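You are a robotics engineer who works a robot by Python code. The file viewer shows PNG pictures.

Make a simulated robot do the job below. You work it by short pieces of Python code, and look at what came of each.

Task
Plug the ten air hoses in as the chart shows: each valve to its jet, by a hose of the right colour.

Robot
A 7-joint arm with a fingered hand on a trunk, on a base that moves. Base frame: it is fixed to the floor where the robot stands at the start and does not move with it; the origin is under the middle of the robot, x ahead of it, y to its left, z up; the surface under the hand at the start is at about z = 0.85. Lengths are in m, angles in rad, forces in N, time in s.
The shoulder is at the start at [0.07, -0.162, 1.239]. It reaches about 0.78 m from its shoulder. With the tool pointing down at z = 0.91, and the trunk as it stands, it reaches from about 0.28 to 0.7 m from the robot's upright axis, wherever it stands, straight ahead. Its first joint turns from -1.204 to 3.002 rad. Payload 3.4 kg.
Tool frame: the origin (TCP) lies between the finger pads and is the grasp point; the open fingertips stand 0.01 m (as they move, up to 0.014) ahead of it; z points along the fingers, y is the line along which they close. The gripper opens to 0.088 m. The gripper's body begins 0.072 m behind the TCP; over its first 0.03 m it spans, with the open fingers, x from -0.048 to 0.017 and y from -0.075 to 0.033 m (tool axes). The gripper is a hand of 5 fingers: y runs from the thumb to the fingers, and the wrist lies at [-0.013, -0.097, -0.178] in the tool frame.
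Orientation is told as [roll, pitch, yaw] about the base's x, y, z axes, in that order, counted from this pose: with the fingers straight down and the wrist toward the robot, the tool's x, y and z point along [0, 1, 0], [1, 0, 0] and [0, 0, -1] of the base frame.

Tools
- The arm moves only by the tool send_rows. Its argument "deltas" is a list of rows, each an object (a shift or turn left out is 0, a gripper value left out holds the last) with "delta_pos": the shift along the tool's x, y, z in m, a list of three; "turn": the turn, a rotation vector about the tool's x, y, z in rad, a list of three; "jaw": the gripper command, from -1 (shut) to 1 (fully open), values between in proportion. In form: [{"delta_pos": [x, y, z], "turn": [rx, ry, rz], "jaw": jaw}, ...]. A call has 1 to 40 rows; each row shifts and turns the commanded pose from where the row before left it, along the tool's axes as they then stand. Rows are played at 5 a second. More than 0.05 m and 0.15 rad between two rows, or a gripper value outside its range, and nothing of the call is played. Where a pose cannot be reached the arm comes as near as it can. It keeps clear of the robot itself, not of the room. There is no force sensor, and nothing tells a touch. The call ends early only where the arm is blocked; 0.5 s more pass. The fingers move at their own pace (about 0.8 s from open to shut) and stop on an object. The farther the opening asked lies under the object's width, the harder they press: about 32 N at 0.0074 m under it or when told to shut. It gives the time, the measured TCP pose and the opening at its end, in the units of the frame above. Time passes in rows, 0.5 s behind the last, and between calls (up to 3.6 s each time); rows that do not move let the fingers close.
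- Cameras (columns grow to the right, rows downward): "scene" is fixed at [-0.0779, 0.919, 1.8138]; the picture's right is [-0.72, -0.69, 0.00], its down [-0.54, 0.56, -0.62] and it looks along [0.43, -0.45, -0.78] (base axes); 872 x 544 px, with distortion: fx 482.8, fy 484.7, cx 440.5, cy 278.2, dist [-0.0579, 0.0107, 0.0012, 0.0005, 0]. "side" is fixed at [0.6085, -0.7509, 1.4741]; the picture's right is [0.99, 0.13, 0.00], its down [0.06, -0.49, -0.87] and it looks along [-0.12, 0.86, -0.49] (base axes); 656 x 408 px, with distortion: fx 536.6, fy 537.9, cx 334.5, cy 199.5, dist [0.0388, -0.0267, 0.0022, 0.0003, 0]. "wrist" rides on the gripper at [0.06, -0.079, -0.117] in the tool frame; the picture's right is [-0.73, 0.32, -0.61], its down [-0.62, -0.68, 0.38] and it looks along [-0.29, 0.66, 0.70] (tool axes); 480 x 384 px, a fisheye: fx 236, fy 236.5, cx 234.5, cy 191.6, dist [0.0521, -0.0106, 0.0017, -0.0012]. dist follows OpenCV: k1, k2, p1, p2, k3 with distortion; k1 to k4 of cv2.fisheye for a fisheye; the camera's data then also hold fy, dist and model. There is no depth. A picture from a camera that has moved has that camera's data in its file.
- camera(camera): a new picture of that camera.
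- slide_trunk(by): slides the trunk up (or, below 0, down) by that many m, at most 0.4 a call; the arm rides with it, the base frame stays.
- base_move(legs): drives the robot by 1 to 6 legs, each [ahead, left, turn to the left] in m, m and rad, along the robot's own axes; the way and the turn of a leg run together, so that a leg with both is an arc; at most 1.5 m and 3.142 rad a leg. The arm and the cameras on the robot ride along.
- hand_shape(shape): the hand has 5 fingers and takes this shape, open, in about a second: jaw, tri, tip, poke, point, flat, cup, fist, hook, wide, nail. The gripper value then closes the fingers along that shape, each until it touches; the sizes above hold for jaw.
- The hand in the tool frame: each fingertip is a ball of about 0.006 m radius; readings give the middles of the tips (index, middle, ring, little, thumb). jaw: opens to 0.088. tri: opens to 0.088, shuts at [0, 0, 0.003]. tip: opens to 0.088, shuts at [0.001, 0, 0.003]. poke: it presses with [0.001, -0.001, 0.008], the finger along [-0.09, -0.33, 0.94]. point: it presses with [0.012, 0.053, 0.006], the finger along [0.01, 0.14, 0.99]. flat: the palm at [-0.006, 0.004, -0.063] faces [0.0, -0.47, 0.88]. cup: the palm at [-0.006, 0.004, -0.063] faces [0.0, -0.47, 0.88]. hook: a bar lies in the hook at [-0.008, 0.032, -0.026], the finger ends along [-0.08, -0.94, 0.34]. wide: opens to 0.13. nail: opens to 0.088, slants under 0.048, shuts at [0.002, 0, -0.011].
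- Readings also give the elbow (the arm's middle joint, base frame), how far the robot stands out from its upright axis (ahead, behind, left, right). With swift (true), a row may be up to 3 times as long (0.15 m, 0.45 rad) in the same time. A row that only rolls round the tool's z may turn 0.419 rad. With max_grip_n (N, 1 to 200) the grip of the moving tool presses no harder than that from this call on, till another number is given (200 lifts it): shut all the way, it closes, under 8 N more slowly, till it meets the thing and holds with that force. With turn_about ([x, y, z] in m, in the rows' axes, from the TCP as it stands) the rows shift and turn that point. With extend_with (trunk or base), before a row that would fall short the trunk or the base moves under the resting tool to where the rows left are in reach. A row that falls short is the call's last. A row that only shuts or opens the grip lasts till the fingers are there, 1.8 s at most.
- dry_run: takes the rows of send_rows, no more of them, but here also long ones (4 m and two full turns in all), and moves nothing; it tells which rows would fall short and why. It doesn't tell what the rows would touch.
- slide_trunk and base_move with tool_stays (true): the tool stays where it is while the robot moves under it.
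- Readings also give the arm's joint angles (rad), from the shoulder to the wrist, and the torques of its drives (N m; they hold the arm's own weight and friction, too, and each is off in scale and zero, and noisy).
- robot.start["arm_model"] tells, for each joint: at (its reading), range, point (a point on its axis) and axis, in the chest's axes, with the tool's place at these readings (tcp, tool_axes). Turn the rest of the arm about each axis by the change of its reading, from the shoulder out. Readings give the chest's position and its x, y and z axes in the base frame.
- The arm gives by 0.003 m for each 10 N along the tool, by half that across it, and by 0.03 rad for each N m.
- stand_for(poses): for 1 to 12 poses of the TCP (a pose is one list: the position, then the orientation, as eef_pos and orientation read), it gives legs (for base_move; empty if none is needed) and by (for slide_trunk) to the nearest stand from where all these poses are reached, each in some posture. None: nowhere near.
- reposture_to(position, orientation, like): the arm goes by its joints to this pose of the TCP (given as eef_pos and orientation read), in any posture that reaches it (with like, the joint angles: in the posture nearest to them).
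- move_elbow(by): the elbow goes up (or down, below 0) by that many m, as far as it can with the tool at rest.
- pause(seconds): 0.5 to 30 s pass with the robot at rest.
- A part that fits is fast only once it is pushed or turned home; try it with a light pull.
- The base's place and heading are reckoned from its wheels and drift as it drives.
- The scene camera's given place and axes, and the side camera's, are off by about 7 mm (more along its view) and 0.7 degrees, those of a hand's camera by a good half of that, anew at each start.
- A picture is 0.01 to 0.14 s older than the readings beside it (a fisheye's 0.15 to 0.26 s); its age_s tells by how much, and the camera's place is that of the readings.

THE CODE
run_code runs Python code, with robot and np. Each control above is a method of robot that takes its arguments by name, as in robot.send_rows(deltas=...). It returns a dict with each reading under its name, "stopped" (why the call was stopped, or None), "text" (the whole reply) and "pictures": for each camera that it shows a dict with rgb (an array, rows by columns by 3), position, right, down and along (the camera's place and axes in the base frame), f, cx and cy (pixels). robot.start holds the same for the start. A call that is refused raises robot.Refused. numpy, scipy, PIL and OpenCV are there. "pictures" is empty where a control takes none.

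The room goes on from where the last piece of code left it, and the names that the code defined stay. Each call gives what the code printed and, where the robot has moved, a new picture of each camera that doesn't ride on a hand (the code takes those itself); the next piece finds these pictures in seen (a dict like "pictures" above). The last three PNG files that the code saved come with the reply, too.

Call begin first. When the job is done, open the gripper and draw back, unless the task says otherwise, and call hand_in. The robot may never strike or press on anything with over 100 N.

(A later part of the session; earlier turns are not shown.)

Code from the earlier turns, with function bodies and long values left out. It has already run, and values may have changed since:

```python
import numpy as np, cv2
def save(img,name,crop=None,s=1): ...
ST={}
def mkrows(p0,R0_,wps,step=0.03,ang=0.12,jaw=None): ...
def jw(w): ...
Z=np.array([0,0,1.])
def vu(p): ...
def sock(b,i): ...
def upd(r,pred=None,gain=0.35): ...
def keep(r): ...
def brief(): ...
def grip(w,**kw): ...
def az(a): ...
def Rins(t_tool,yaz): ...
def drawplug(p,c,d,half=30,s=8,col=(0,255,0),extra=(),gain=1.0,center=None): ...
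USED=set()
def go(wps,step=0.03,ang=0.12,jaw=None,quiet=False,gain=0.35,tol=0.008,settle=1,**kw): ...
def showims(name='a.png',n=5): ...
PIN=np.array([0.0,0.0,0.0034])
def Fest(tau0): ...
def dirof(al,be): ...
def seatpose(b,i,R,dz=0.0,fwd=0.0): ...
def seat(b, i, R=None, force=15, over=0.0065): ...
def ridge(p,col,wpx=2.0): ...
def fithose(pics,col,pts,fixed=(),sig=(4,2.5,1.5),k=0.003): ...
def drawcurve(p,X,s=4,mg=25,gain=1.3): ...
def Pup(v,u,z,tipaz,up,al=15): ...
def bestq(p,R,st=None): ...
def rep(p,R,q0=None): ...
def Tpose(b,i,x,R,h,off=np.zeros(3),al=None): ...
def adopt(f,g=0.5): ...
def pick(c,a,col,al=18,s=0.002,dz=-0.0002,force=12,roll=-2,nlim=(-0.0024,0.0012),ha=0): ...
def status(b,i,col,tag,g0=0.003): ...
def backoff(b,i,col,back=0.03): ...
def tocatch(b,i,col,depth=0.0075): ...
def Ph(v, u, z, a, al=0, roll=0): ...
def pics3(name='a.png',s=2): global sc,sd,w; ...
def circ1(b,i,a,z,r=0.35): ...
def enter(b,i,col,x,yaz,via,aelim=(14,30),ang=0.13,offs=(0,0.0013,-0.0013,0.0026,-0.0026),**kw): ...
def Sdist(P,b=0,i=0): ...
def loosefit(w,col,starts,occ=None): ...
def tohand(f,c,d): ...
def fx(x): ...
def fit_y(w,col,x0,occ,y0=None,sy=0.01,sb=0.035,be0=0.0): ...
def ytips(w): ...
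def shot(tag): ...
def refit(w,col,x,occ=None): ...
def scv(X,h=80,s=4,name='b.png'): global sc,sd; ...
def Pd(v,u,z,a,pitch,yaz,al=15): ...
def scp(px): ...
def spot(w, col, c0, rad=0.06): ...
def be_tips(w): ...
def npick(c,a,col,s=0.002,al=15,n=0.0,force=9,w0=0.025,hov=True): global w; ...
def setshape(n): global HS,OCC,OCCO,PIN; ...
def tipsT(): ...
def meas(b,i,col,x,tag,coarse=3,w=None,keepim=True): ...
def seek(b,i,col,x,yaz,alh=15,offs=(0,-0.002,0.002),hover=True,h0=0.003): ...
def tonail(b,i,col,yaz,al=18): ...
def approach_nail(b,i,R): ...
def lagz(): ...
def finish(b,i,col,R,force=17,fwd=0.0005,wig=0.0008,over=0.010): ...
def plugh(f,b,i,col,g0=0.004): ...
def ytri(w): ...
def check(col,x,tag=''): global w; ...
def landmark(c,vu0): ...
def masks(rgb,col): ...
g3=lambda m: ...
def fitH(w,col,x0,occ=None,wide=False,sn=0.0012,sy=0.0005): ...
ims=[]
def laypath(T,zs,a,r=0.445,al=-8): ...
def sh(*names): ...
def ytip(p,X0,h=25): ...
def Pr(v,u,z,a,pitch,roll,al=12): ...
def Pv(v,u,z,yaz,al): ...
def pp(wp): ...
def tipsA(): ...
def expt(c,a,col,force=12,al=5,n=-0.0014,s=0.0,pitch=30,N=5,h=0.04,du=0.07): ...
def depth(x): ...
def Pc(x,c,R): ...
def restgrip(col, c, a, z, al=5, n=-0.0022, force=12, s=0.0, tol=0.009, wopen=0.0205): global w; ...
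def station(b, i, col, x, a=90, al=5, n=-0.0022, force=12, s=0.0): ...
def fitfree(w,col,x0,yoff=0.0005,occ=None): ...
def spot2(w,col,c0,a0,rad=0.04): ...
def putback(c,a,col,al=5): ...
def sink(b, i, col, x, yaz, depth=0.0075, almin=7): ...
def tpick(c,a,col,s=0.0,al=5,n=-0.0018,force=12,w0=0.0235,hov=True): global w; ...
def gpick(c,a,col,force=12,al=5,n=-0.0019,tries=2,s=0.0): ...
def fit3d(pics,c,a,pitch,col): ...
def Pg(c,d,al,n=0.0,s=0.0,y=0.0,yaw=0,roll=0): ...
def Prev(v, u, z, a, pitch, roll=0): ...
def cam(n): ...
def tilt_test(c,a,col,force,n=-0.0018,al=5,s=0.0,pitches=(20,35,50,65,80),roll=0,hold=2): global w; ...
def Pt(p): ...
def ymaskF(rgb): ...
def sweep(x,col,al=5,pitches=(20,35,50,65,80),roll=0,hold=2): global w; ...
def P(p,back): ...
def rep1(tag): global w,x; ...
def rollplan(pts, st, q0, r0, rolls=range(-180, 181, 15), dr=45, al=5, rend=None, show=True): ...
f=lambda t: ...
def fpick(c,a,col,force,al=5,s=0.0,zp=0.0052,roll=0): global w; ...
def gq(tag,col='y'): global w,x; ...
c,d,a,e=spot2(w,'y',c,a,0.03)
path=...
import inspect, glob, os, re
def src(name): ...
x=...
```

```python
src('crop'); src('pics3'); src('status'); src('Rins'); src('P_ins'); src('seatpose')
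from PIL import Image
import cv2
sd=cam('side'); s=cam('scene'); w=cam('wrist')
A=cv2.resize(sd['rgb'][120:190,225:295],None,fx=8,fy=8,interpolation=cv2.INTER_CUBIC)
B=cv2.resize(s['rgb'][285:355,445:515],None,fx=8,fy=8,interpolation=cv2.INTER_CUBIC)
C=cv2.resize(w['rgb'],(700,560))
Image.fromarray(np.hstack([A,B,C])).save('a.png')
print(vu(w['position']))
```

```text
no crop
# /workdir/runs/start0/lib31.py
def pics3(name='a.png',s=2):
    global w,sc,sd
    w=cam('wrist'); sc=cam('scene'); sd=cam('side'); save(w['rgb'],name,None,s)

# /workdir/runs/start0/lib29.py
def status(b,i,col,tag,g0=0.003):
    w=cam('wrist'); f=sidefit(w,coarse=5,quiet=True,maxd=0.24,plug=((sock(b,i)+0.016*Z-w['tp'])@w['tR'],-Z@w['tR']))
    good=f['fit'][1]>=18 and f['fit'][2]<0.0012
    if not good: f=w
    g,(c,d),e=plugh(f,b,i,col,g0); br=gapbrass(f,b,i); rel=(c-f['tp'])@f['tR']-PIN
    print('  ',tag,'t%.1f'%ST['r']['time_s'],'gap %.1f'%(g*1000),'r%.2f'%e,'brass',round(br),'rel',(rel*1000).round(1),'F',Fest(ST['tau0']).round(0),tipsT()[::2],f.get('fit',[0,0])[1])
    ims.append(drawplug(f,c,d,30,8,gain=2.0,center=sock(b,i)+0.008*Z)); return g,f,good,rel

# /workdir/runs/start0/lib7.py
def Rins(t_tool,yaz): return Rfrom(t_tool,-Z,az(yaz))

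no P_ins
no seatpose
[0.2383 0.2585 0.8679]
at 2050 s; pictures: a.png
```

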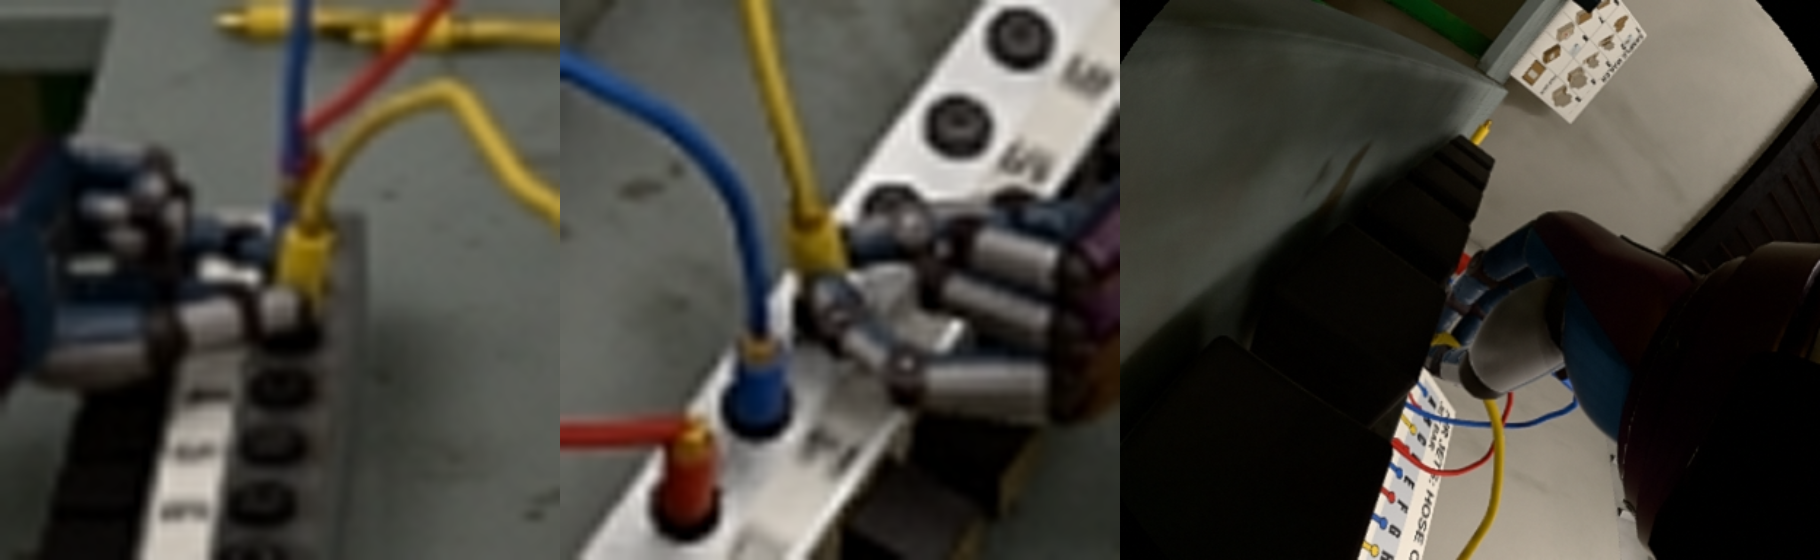

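```python
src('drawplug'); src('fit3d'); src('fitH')
o=[]
for pic in (sd,s):
    for g in (0.004,0.012):
        o.append(drawplug(pic,sock(0,2)+(0.013+g)*Z,-Z,16,14,gain=1.2,center=sock(0,2)+0.015*Z))
o.append(drawplug(s,sock(0,1)+(0.013)*Z,-Z,16,14,gain=1.2,center=sock(0,1)+0.015*Z))
Image.fromarray(np.hstack([np.array(k) for k in o])).save('a.png')
print(tipsT(), vu(ST['mp']+ST['mR']@PIN-sock(0,2)))
```

```text
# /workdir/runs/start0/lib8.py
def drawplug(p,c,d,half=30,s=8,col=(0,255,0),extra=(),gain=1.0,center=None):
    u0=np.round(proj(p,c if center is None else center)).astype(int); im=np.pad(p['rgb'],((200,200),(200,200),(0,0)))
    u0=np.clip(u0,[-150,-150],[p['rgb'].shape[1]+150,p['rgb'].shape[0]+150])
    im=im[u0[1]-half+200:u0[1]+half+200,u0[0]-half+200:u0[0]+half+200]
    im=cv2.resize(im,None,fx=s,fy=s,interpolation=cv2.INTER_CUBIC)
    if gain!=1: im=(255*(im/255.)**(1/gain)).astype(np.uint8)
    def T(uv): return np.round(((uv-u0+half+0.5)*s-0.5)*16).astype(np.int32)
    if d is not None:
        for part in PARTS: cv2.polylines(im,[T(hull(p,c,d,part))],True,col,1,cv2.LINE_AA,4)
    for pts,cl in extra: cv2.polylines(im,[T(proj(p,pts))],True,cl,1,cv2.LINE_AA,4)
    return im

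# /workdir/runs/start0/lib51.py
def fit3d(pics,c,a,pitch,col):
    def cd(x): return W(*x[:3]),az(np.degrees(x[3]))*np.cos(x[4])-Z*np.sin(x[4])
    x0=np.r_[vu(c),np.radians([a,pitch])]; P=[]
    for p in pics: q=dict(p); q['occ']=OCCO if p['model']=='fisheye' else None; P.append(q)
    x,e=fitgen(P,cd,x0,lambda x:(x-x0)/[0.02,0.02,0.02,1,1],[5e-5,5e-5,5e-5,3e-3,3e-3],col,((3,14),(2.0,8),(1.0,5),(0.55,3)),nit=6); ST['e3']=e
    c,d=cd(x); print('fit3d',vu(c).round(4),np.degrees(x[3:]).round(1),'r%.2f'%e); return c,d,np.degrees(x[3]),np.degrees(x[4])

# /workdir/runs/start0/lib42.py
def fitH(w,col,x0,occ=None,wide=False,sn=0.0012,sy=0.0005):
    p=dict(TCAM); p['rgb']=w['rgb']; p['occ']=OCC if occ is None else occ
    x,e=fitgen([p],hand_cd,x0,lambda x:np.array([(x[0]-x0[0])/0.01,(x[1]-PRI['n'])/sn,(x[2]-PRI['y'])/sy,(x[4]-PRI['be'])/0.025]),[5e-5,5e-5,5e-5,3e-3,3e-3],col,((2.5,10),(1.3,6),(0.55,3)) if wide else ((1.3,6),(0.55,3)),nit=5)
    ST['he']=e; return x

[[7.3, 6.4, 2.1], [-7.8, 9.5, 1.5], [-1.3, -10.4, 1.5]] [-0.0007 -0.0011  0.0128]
at 2050 s; pictures: none, as the robot has not moved
```

View /workdir/runs/start0/a.png

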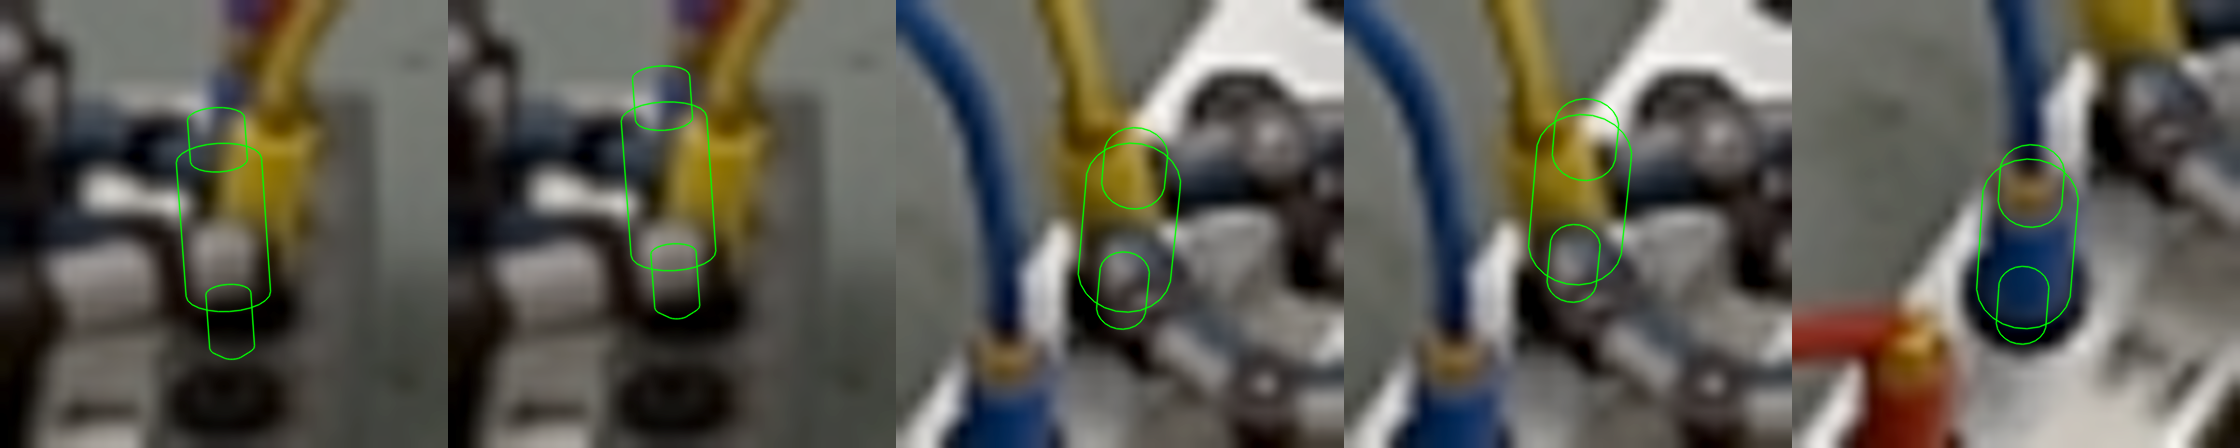

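```python
def lean(tv,tu,dep,off=(0,0)):
    up=Z+np.tan(np.radians(tv))*az(0)+np.tan(np.radians(tu))*az(90); up/=np.linalg.norm(up)
    tip=sock(0,2)-dep*up+off[0]*az(0)+off[1]*az(90); return tip+0.025*up,-up
o=[]
for pic in (sd,s):
    row=[]
    for tv,tu,dep,off in ((17,0,0.003,(0,0)),(17,-6,0.003,(0,0)),(14,-3,0.003,(0.0015,0)),(17,5,0.003,(0,0))):
        cc,dd=lean(tv,tu,dep,off); row.append(drawplug(pic,cc,dd,14,14,gain=1.2,center=sock(0,2)+0.018*Z))
    o.append(np.hstack(row))
Image.fromarray(np.vstack(o)).save('b.png')
print(vu(ST['R'][:,2]),vu(ST['R'][:,1]),vu(ST['R'][:,0]))
```

```text
[ 0.9418  0.306  -0.1392] [-0.309   0.9511  0.0002] [-0.1324 -0.0428 -0.9903]
at 2050 s; pictures: b.png
```

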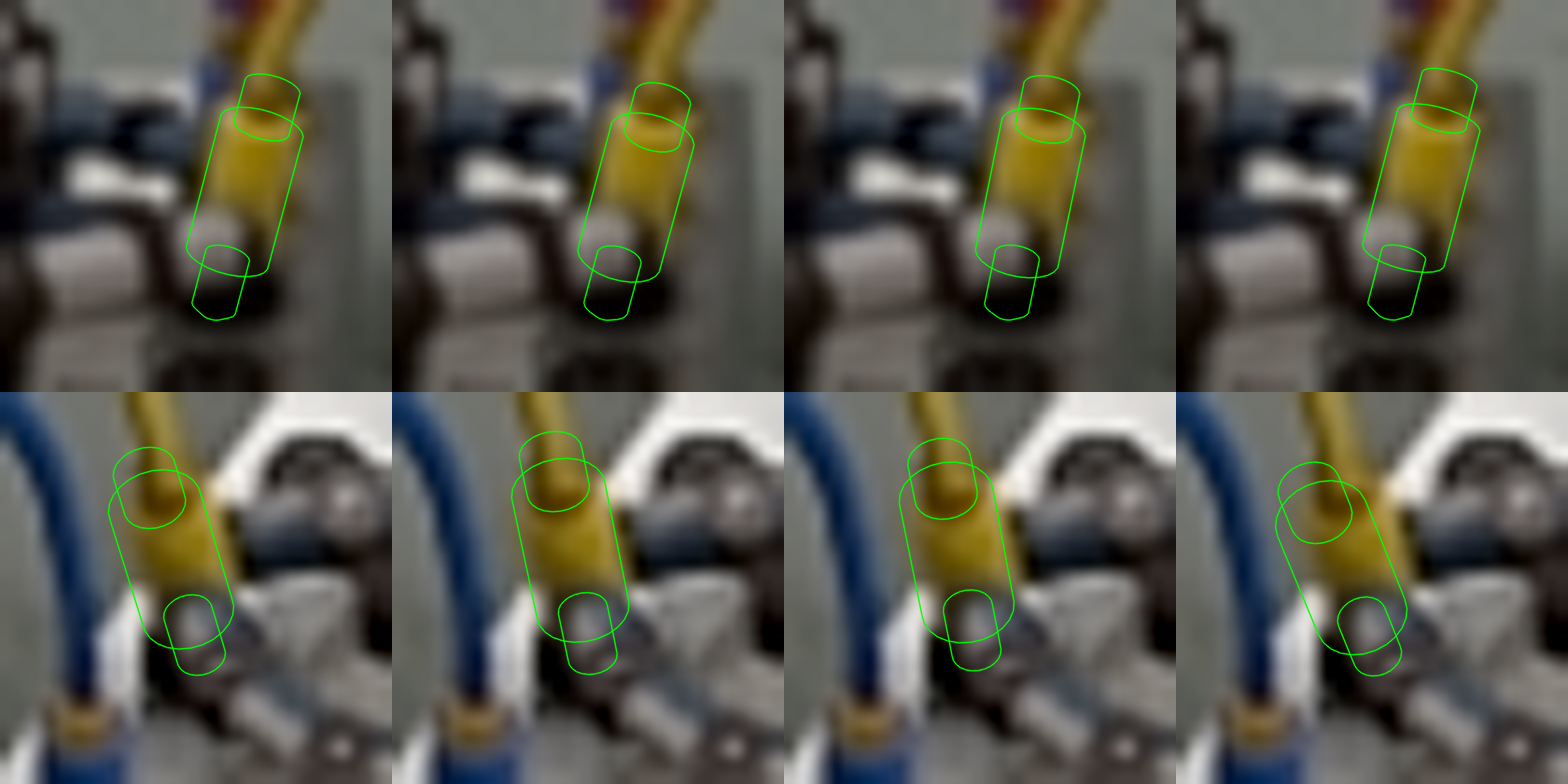

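```python
ims.clear()
cc,dd=lean(17.5,0,0.0035,(-0.0003,0))
R=Rins(dirof(np.radians(14),0),108); zh=R[:,2]*[1,1,0]; zh/=np.linalg.norm(zh)
off=ST['p']-ST['mp']
p=cc+0.0015*zh-R@PIN-0.001*Z
print(vu(p-ST['p']),vu(off))
rows=[{'jaw':jw(0.021)}]+mkrows(ST['p'],ST['R'],[(p,R)],0.007,0.06,None)+[{}]+[{'jaw':-1},{'jaw':-1},{},{}]
print(len(rows))
r=robot.send_rows(deltas=rows,max_grip_n=9); upd(r,(p,R),0)
w=cam('wrist'); sd=cam('side'); s=cam('scene')
xq=tohand(w,cc,dd); print(fx(xq),tipsT())
A=drawplug(sd,cc,dd,20,12,gain=1.2,center=sock(0,2)+0.018*Z);B=drawplug(s,cc,dd,20,12,gain=1.2,center=sock(0,2)+0.018*Z);C=drawplug(w,cc,dd,60,4,gain=1.5)
Image.fromarray(np.hstack([A,B,C])).save('b.png')
```

```text
[0.006  0.0004 0.0072] [ 0.0023  0.0011 -0.0001]
8
[-0.8 -1.4  0.4] [-3.   5.6] [[7.5, 11.3, 4.4], [-8.1, 9.3, 3.3], [-0.9, -11.3, 2.4]]
at 2053 s; pictures: scene, side, b.png
```

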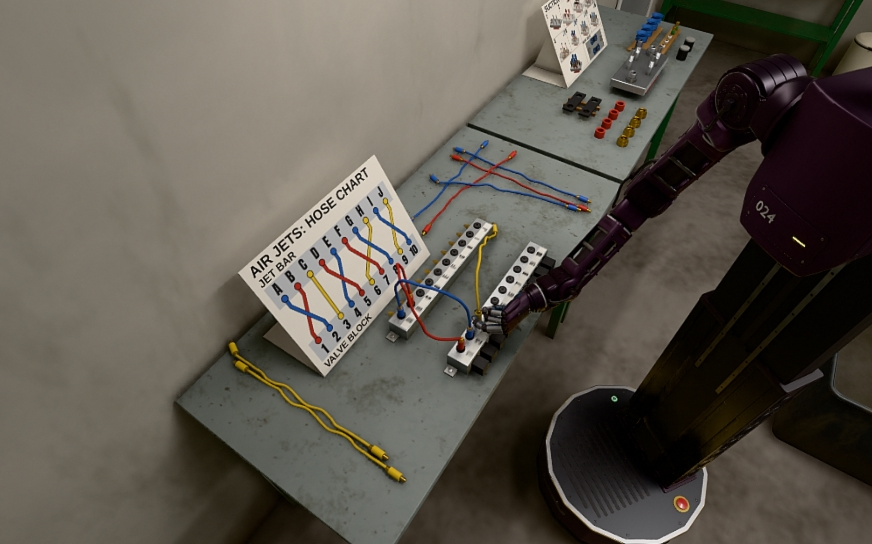

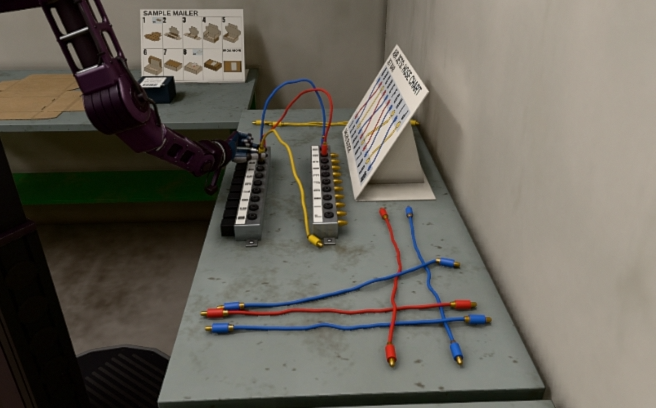

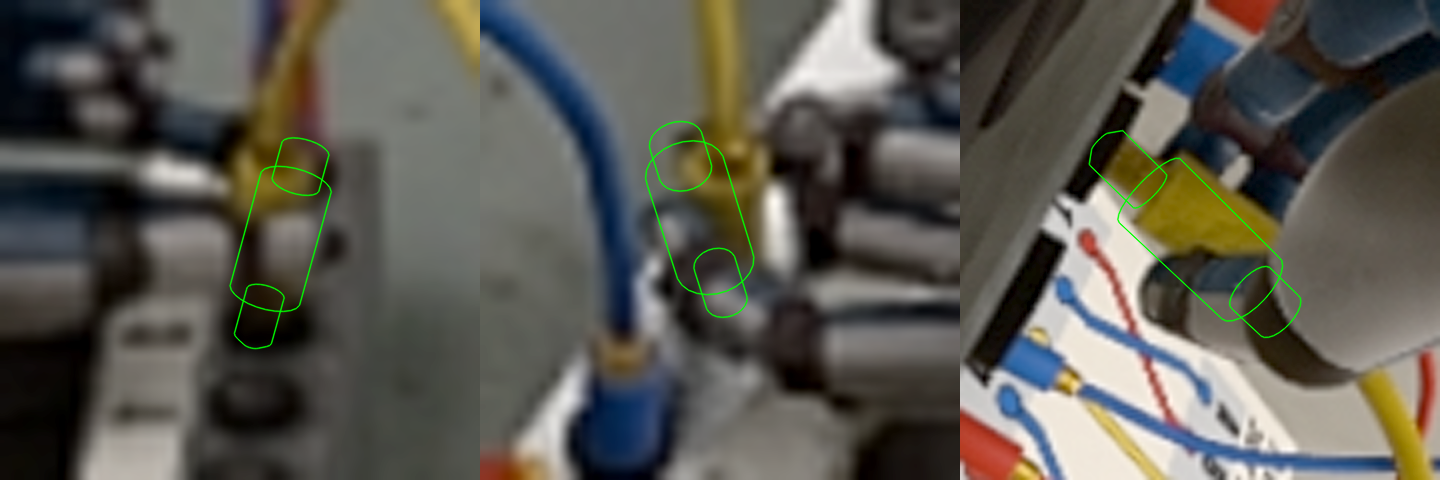

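```python
ims.clear()
ST['tau0']=np.array(ST['r']['joint torques'])
g,f,good,rel=status(0,2,'y','now',0.008)
go([(ST['p']-0.003*Z-0.001*zh,R),(ST['p']-0.006*Z-0.002*zh,R)],step=0.002,quiet=True,gain=0,settle=3)
g,f,good,rel=status(0,2,'y','down',0.005)
showims('a.png')
```

```text
now t2052.6 gap 11.3 r0.24 brass 148 rel [-2.9  0.8 -7. ] F [0. 0. 0.] [[7.5, 11.3, 4.4], [-0.9, -11.3, 2.4]] 51
   down t2054.2 gap 7.3 r0.22 brass 159 rel [-3.4  2.6 -7.9] F [-1. -2. -4.] [[6.8, 10.1, 4.0], [-0.6, -9.1, 1.7]] 36
at 2055 s; pictures: scene, side, a.png
```

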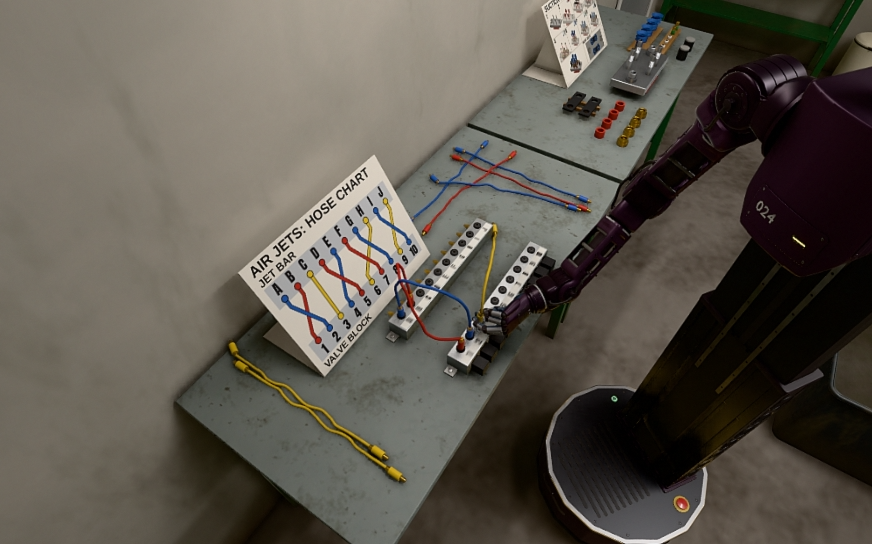

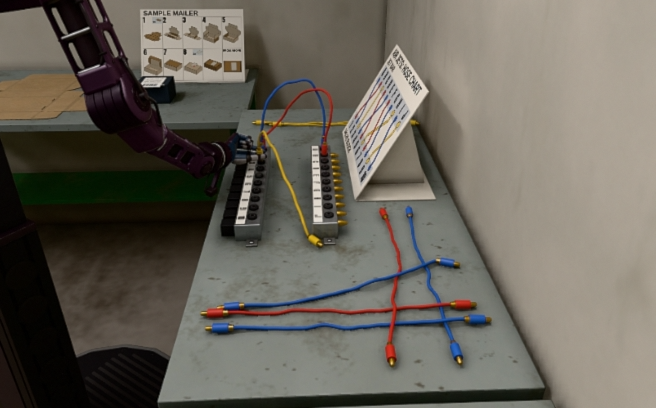

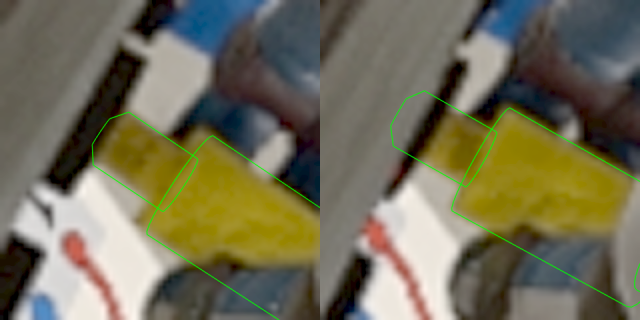

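```python
ims.clear()
p1=ST['p'].copy(); yv=R[:,1]
go([(p1-0.001*Z+0.0012*yv-0.001*zh,R),(p1-0.0025*Z+0.0012*yv-0.0015*zh,R),(p1-0.004*Z+0.001*yv-0.0015*zh,R)],step=0.002,quiet=True,gain=0,settle=3)
g,f,good,rel=status(0,2,'y','down2',0.005)
showims('a.png')
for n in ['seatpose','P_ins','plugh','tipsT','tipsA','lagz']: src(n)
import subprocess
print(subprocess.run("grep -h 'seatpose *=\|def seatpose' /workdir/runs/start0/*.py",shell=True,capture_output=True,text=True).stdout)
```

```text
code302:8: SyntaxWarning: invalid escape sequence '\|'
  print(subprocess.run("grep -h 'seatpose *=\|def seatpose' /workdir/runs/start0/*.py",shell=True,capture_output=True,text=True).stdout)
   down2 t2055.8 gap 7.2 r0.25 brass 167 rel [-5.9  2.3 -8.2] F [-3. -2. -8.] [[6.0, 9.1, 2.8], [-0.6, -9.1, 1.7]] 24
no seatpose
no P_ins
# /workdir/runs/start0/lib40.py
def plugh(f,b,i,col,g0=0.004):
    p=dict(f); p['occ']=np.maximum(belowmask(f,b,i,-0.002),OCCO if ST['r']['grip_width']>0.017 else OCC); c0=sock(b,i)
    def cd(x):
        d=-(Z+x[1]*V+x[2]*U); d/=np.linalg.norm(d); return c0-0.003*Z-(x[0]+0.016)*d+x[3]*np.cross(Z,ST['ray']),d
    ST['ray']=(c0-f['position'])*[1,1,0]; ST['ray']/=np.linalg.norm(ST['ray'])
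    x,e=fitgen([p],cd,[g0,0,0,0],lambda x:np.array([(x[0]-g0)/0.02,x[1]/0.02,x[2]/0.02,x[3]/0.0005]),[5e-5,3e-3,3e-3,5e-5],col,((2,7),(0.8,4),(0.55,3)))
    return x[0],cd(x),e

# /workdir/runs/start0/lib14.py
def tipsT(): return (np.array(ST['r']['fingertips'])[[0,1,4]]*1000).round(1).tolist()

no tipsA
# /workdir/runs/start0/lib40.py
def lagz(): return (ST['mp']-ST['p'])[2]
at 2056 s; pictures: scene, side, a.png
```

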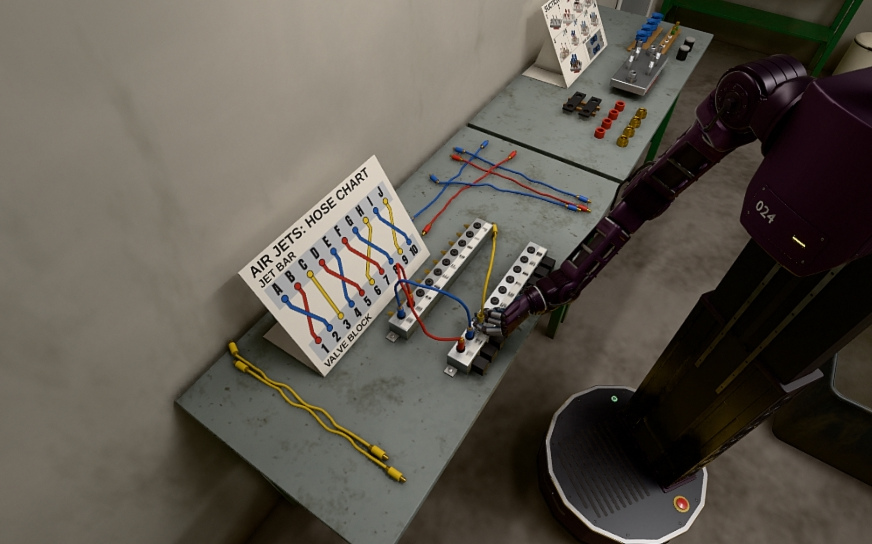

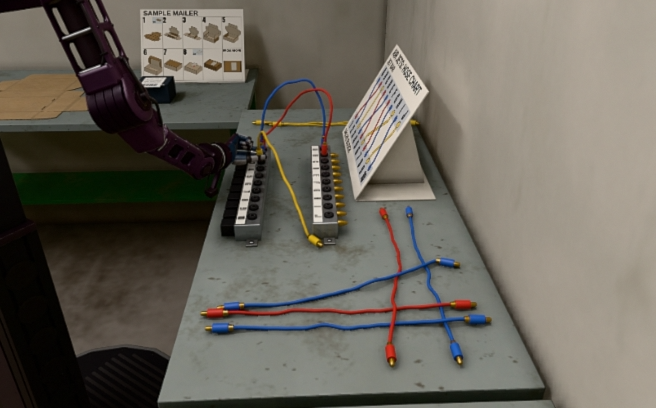

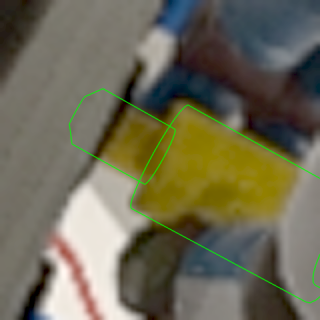

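```python
ims.clear()
R,g=tonail(0,2,'y',108)
showims('a.png')
import dis
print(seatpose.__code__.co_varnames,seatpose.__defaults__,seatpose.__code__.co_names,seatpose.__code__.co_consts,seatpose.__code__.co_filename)
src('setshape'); print(PIN)
print(vu(seatpose(0,2,R,0.0,0.0)[0]+R@PIN-sock(0,2)))
```

```text
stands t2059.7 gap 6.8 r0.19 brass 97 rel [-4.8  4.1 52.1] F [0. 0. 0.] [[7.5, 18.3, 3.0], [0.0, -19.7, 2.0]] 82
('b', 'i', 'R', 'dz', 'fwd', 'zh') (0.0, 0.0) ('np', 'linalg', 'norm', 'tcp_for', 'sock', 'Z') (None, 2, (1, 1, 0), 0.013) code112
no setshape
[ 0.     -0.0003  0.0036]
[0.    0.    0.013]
at 2060 s; pictures: scene, side, a.png
```

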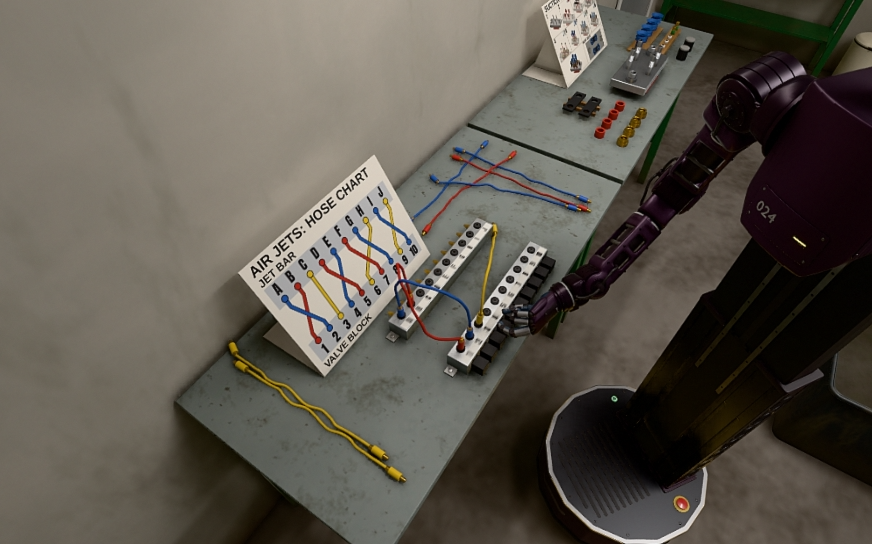

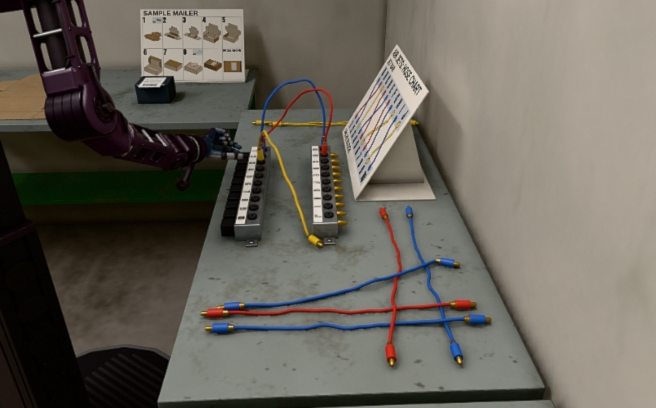

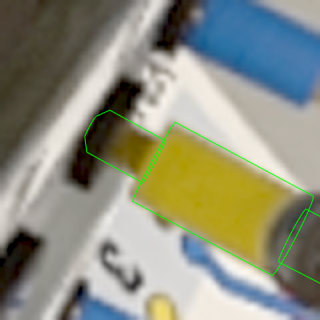

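```python
code='''
def finish3(b,i,col,R,force=17,fwd=0.0005,wig=0.0008,over=0.009,up0=0.004,op=0.022):
    if abs(ST['r']['grip_width']-op)>0.004: grip(op)
    zh=R[:,2]*[1,1,0]; zh/=np.linalg.norm(zh); p,_=seatpose(b,i,R,0.011,fwd)
    go([(p-0.02*zh+0.002*Z,R),(p,R,)+(0.006,)][:1]+[(p,R)],step=0.008,quiet=True,settle=3)
    g,f,good,rel=status(b,i,col,'open',0.006)
    if good: adopt(f)
    g0=max(g-0.0007,0); assert g0<0.009,'plug not standing'
    go([seatpose(b,i,R,g0+up0,fwd)],step=0.006,quiet=True,gain=0,settle=2)
    keep(robot.send_rows(deltas=[{'jaw':-1},{'jaw':-1},{}],max_grip_n=8)); ST['tau0']=np.array(ST['r']['joint torques']); p0=ST['p'].copy(); l0=lagz()
    D=g0+over; n=int(np.ceil(D/0.0018))
    wp=[(p0-D*k/n*Z+(wig*az(135*k) if 1<k<n else 0),R) for k in range(0,n+1)]
    go(wp,step=0.004,quiet=True,gain=0,max_grip_n=force,settle=3); g,f,good,rel=status(b,i,col,'push lag %.1f'%((lagz()-l0)*1000),0.001)
    for k in range(2):
        if g<0.0016 or Fest(ST['tau0'])[2]<-26 or rel[0]<-0.005: break
        p1=ST['p']; go([(p1-0.001*Z+wig*az(40),R),(p1-0.002*Z-wig*az(40),R),(p1-0.003*Z,R)],step=0.004,quiet=True,gain=0,settle=3); g,f,good,rel=status(b,i,col,'more lag %.1f'%((lagz()-l0)*1000),0.001)
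    up=max(lagz()-l0,0)+0.001
    if g<0.0016:
        go([(ST['p']+(up+0.005)*Z,R)],step=0.003,quiet=True,gain=0,settle=3); g,f,good,rel=status(b,i,col,'pull lag %.1f'%((lagz()-l0)*1000),0.001)
        go([(ST['p']-0.004*Z,R)],quiet=True,gain=0,settle=1)
    else: go([(ST['p']+up*Z,R)],step=0.004,quiet=True,gain=0,settle=1)
    keep(robot.send_rows(deltas=[{'jaw':jw(0.014)},{'jaw':jw(op)},{}],max_grip_n=12)); USED.add((b,i)); return g<0.0016
'''
open('/workdir/runs/start0/lib58.py','w').write(code); exec(code)
ims.clear()
R=Rins(dirof(np.radians(17),0),105)
ok=finish3(0,2,'y',R,force=18,fwd=0.001)
print(ok); showims('a.png')
```

```text
open t2063.0 gap 6.7 r0.23 brass 134 rel [ 2.6 -1.2  0.8] F [ 2.  2. -1.] [[7.2, 16.5, 4.7], [-0.4, -18.1, 3.4]] 77
   push lag 5.4 t2068.0 gap 0.3 r0.25 brass 200 rel [ 2.7 -2.5 -1.7] F [ -1.  -3. -13.] [[9.0, 7.5, 5.5], [-2.3, -13.6, 2.8]] 56
   pull lag -0.7 t2069.5 gap -0.5 r0.19 brass 197 rel [ 6.7 -1.8 -0.7] F [ 1. -1.  5.] [[9.9, 7.9, 4.8], [1.2, -13.9, 2.1]] 59
True
at 2072 s; pictures: scene, side, a.png
```

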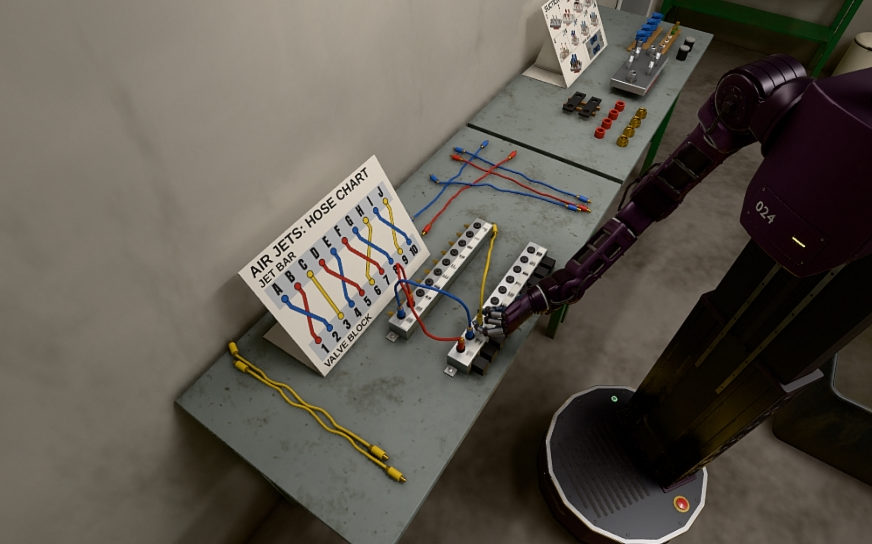

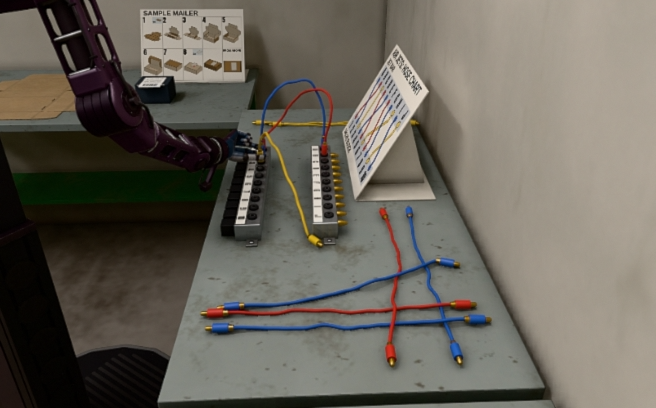

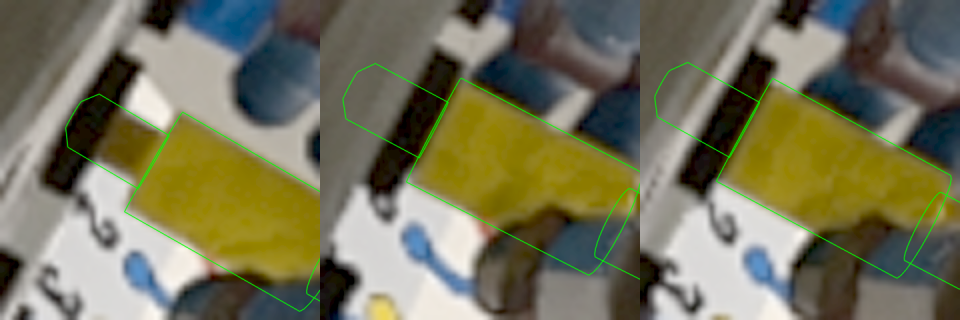

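```python
ims.clear()
g=backoff(0,2,'y',0.06)
go([(ST['p']+0.06*Z-0.03*az(90),ST['R'])],quiet=True)
sd=cam('side'); s=cam('scene')
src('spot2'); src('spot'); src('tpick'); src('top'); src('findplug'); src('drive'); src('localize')
save(sd['rgb'],'a.png',(250,200,370,280),8)
print(brief())
```

```text
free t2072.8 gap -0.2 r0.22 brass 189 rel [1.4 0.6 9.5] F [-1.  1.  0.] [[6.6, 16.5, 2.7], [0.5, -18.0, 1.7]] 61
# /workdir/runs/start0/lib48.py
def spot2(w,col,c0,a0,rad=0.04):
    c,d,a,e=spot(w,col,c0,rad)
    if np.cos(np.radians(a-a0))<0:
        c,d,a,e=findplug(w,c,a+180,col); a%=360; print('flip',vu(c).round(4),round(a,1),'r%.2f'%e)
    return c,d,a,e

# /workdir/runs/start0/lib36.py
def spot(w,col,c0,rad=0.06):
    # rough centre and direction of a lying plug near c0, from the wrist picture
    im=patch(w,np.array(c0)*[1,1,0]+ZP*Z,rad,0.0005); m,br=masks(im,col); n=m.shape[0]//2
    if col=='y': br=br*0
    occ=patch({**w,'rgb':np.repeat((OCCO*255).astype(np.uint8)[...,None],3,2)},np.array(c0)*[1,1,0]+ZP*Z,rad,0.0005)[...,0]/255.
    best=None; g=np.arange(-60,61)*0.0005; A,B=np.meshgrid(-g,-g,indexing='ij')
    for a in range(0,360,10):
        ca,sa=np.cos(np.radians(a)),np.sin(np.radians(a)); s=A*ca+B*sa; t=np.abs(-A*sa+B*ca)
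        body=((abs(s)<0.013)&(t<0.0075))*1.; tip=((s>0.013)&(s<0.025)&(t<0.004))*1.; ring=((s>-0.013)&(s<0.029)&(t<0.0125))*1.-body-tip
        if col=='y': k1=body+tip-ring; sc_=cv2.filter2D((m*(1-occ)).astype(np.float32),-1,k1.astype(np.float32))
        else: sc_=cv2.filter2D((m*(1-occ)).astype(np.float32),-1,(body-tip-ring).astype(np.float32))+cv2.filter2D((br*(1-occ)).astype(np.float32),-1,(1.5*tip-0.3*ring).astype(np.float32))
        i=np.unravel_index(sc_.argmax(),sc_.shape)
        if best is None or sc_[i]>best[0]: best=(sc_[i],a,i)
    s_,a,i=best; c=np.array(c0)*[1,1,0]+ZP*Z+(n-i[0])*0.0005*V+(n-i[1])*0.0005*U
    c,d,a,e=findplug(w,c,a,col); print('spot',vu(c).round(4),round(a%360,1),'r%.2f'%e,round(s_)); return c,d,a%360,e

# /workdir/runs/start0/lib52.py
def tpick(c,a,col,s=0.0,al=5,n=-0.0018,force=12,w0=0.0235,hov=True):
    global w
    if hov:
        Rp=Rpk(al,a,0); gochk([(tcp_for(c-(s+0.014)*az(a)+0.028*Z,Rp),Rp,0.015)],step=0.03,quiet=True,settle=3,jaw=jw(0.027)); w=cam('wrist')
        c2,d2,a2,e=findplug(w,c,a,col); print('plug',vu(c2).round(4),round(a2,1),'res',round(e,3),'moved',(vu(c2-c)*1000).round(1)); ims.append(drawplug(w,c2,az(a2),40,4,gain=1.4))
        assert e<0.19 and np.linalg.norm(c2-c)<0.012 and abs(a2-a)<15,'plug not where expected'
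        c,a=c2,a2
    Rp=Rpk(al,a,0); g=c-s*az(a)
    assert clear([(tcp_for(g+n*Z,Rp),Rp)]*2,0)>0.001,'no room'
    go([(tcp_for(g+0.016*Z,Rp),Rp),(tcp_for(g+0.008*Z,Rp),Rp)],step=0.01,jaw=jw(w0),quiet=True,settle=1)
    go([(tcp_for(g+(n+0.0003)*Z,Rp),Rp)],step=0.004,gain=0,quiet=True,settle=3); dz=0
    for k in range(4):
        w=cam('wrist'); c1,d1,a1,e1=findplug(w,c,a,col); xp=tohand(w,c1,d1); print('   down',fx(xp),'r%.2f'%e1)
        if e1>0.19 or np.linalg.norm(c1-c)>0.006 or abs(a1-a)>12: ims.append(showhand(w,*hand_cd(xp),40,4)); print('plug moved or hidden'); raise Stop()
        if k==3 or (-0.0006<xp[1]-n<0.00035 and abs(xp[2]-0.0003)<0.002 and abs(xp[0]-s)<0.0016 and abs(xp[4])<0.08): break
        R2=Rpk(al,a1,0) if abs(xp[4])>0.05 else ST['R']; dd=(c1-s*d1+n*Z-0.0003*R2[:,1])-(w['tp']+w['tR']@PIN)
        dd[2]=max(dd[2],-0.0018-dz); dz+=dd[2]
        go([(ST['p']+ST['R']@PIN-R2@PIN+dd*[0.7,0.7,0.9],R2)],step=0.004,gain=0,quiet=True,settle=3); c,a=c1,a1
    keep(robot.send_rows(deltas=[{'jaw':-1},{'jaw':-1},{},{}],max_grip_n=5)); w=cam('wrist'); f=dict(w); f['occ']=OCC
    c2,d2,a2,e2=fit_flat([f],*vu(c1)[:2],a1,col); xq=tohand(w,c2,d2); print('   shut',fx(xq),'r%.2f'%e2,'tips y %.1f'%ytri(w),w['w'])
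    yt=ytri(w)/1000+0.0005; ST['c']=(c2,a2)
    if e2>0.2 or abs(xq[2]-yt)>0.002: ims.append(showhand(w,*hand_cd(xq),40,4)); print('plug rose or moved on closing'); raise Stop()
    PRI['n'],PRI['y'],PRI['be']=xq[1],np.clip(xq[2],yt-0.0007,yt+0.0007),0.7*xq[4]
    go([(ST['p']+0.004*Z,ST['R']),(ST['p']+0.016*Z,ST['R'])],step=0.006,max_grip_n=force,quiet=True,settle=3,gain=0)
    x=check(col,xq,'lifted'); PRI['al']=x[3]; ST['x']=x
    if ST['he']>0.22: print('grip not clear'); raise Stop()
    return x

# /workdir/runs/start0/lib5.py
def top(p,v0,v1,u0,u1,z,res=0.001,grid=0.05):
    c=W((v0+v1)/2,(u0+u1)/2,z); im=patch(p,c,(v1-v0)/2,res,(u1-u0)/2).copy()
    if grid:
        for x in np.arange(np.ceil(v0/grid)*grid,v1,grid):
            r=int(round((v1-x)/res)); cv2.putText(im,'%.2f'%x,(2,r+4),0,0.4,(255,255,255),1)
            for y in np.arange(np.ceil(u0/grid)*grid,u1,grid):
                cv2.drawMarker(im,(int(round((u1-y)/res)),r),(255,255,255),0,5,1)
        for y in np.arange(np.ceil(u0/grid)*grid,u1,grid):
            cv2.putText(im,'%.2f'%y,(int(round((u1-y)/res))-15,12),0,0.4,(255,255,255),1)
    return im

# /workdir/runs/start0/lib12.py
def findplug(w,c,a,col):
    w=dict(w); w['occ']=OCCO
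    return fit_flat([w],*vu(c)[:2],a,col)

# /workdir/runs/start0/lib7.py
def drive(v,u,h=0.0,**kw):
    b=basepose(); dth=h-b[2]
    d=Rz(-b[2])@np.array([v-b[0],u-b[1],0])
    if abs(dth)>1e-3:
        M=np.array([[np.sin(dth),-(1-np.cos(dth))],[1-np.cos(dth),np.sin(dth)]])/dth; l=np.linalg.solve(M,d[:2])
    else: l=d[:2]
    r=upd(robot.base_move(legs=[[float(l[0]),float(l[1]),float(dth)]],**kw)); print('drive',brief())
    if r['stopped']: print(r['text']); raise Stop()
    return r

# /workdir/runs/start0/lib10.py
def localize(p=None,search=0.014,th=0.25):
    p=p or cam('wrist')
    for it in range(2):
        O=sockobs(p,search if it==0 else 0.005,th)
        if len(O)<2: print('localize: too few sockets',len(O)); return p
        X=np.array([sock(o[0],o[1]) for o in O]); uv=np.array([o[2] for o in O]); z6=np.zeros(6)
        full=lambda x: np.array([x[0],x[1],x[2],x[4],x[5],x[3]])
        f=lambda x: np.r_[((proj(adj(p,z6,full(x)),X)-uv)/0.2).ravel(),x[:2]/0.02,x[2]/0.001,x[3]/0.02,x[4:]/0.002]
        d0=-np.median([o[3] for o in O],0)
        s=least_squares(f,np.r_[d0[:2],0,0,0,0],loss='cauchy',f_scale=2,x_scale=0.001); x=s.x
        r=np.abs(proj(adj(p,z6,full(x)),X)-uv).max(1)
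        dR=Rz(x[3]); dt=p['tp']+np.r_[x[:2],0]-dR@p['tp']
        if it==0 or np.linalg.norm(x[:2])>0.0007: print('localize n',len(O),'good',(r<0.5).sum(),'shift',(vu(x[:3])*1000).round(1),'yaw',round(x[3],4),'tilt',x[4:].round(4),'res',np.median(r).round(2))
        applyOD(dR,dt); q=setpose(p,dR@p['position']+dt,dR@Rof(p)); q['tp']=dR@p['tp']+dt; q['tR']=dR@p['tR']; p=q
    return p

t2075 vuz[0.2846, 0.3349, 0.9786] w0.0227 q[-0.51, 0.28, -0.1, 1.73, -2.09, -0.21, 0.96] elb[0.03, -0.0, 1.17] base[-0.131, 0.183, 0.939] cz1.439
at 2075 s; pictures: scene, side, a.png
```

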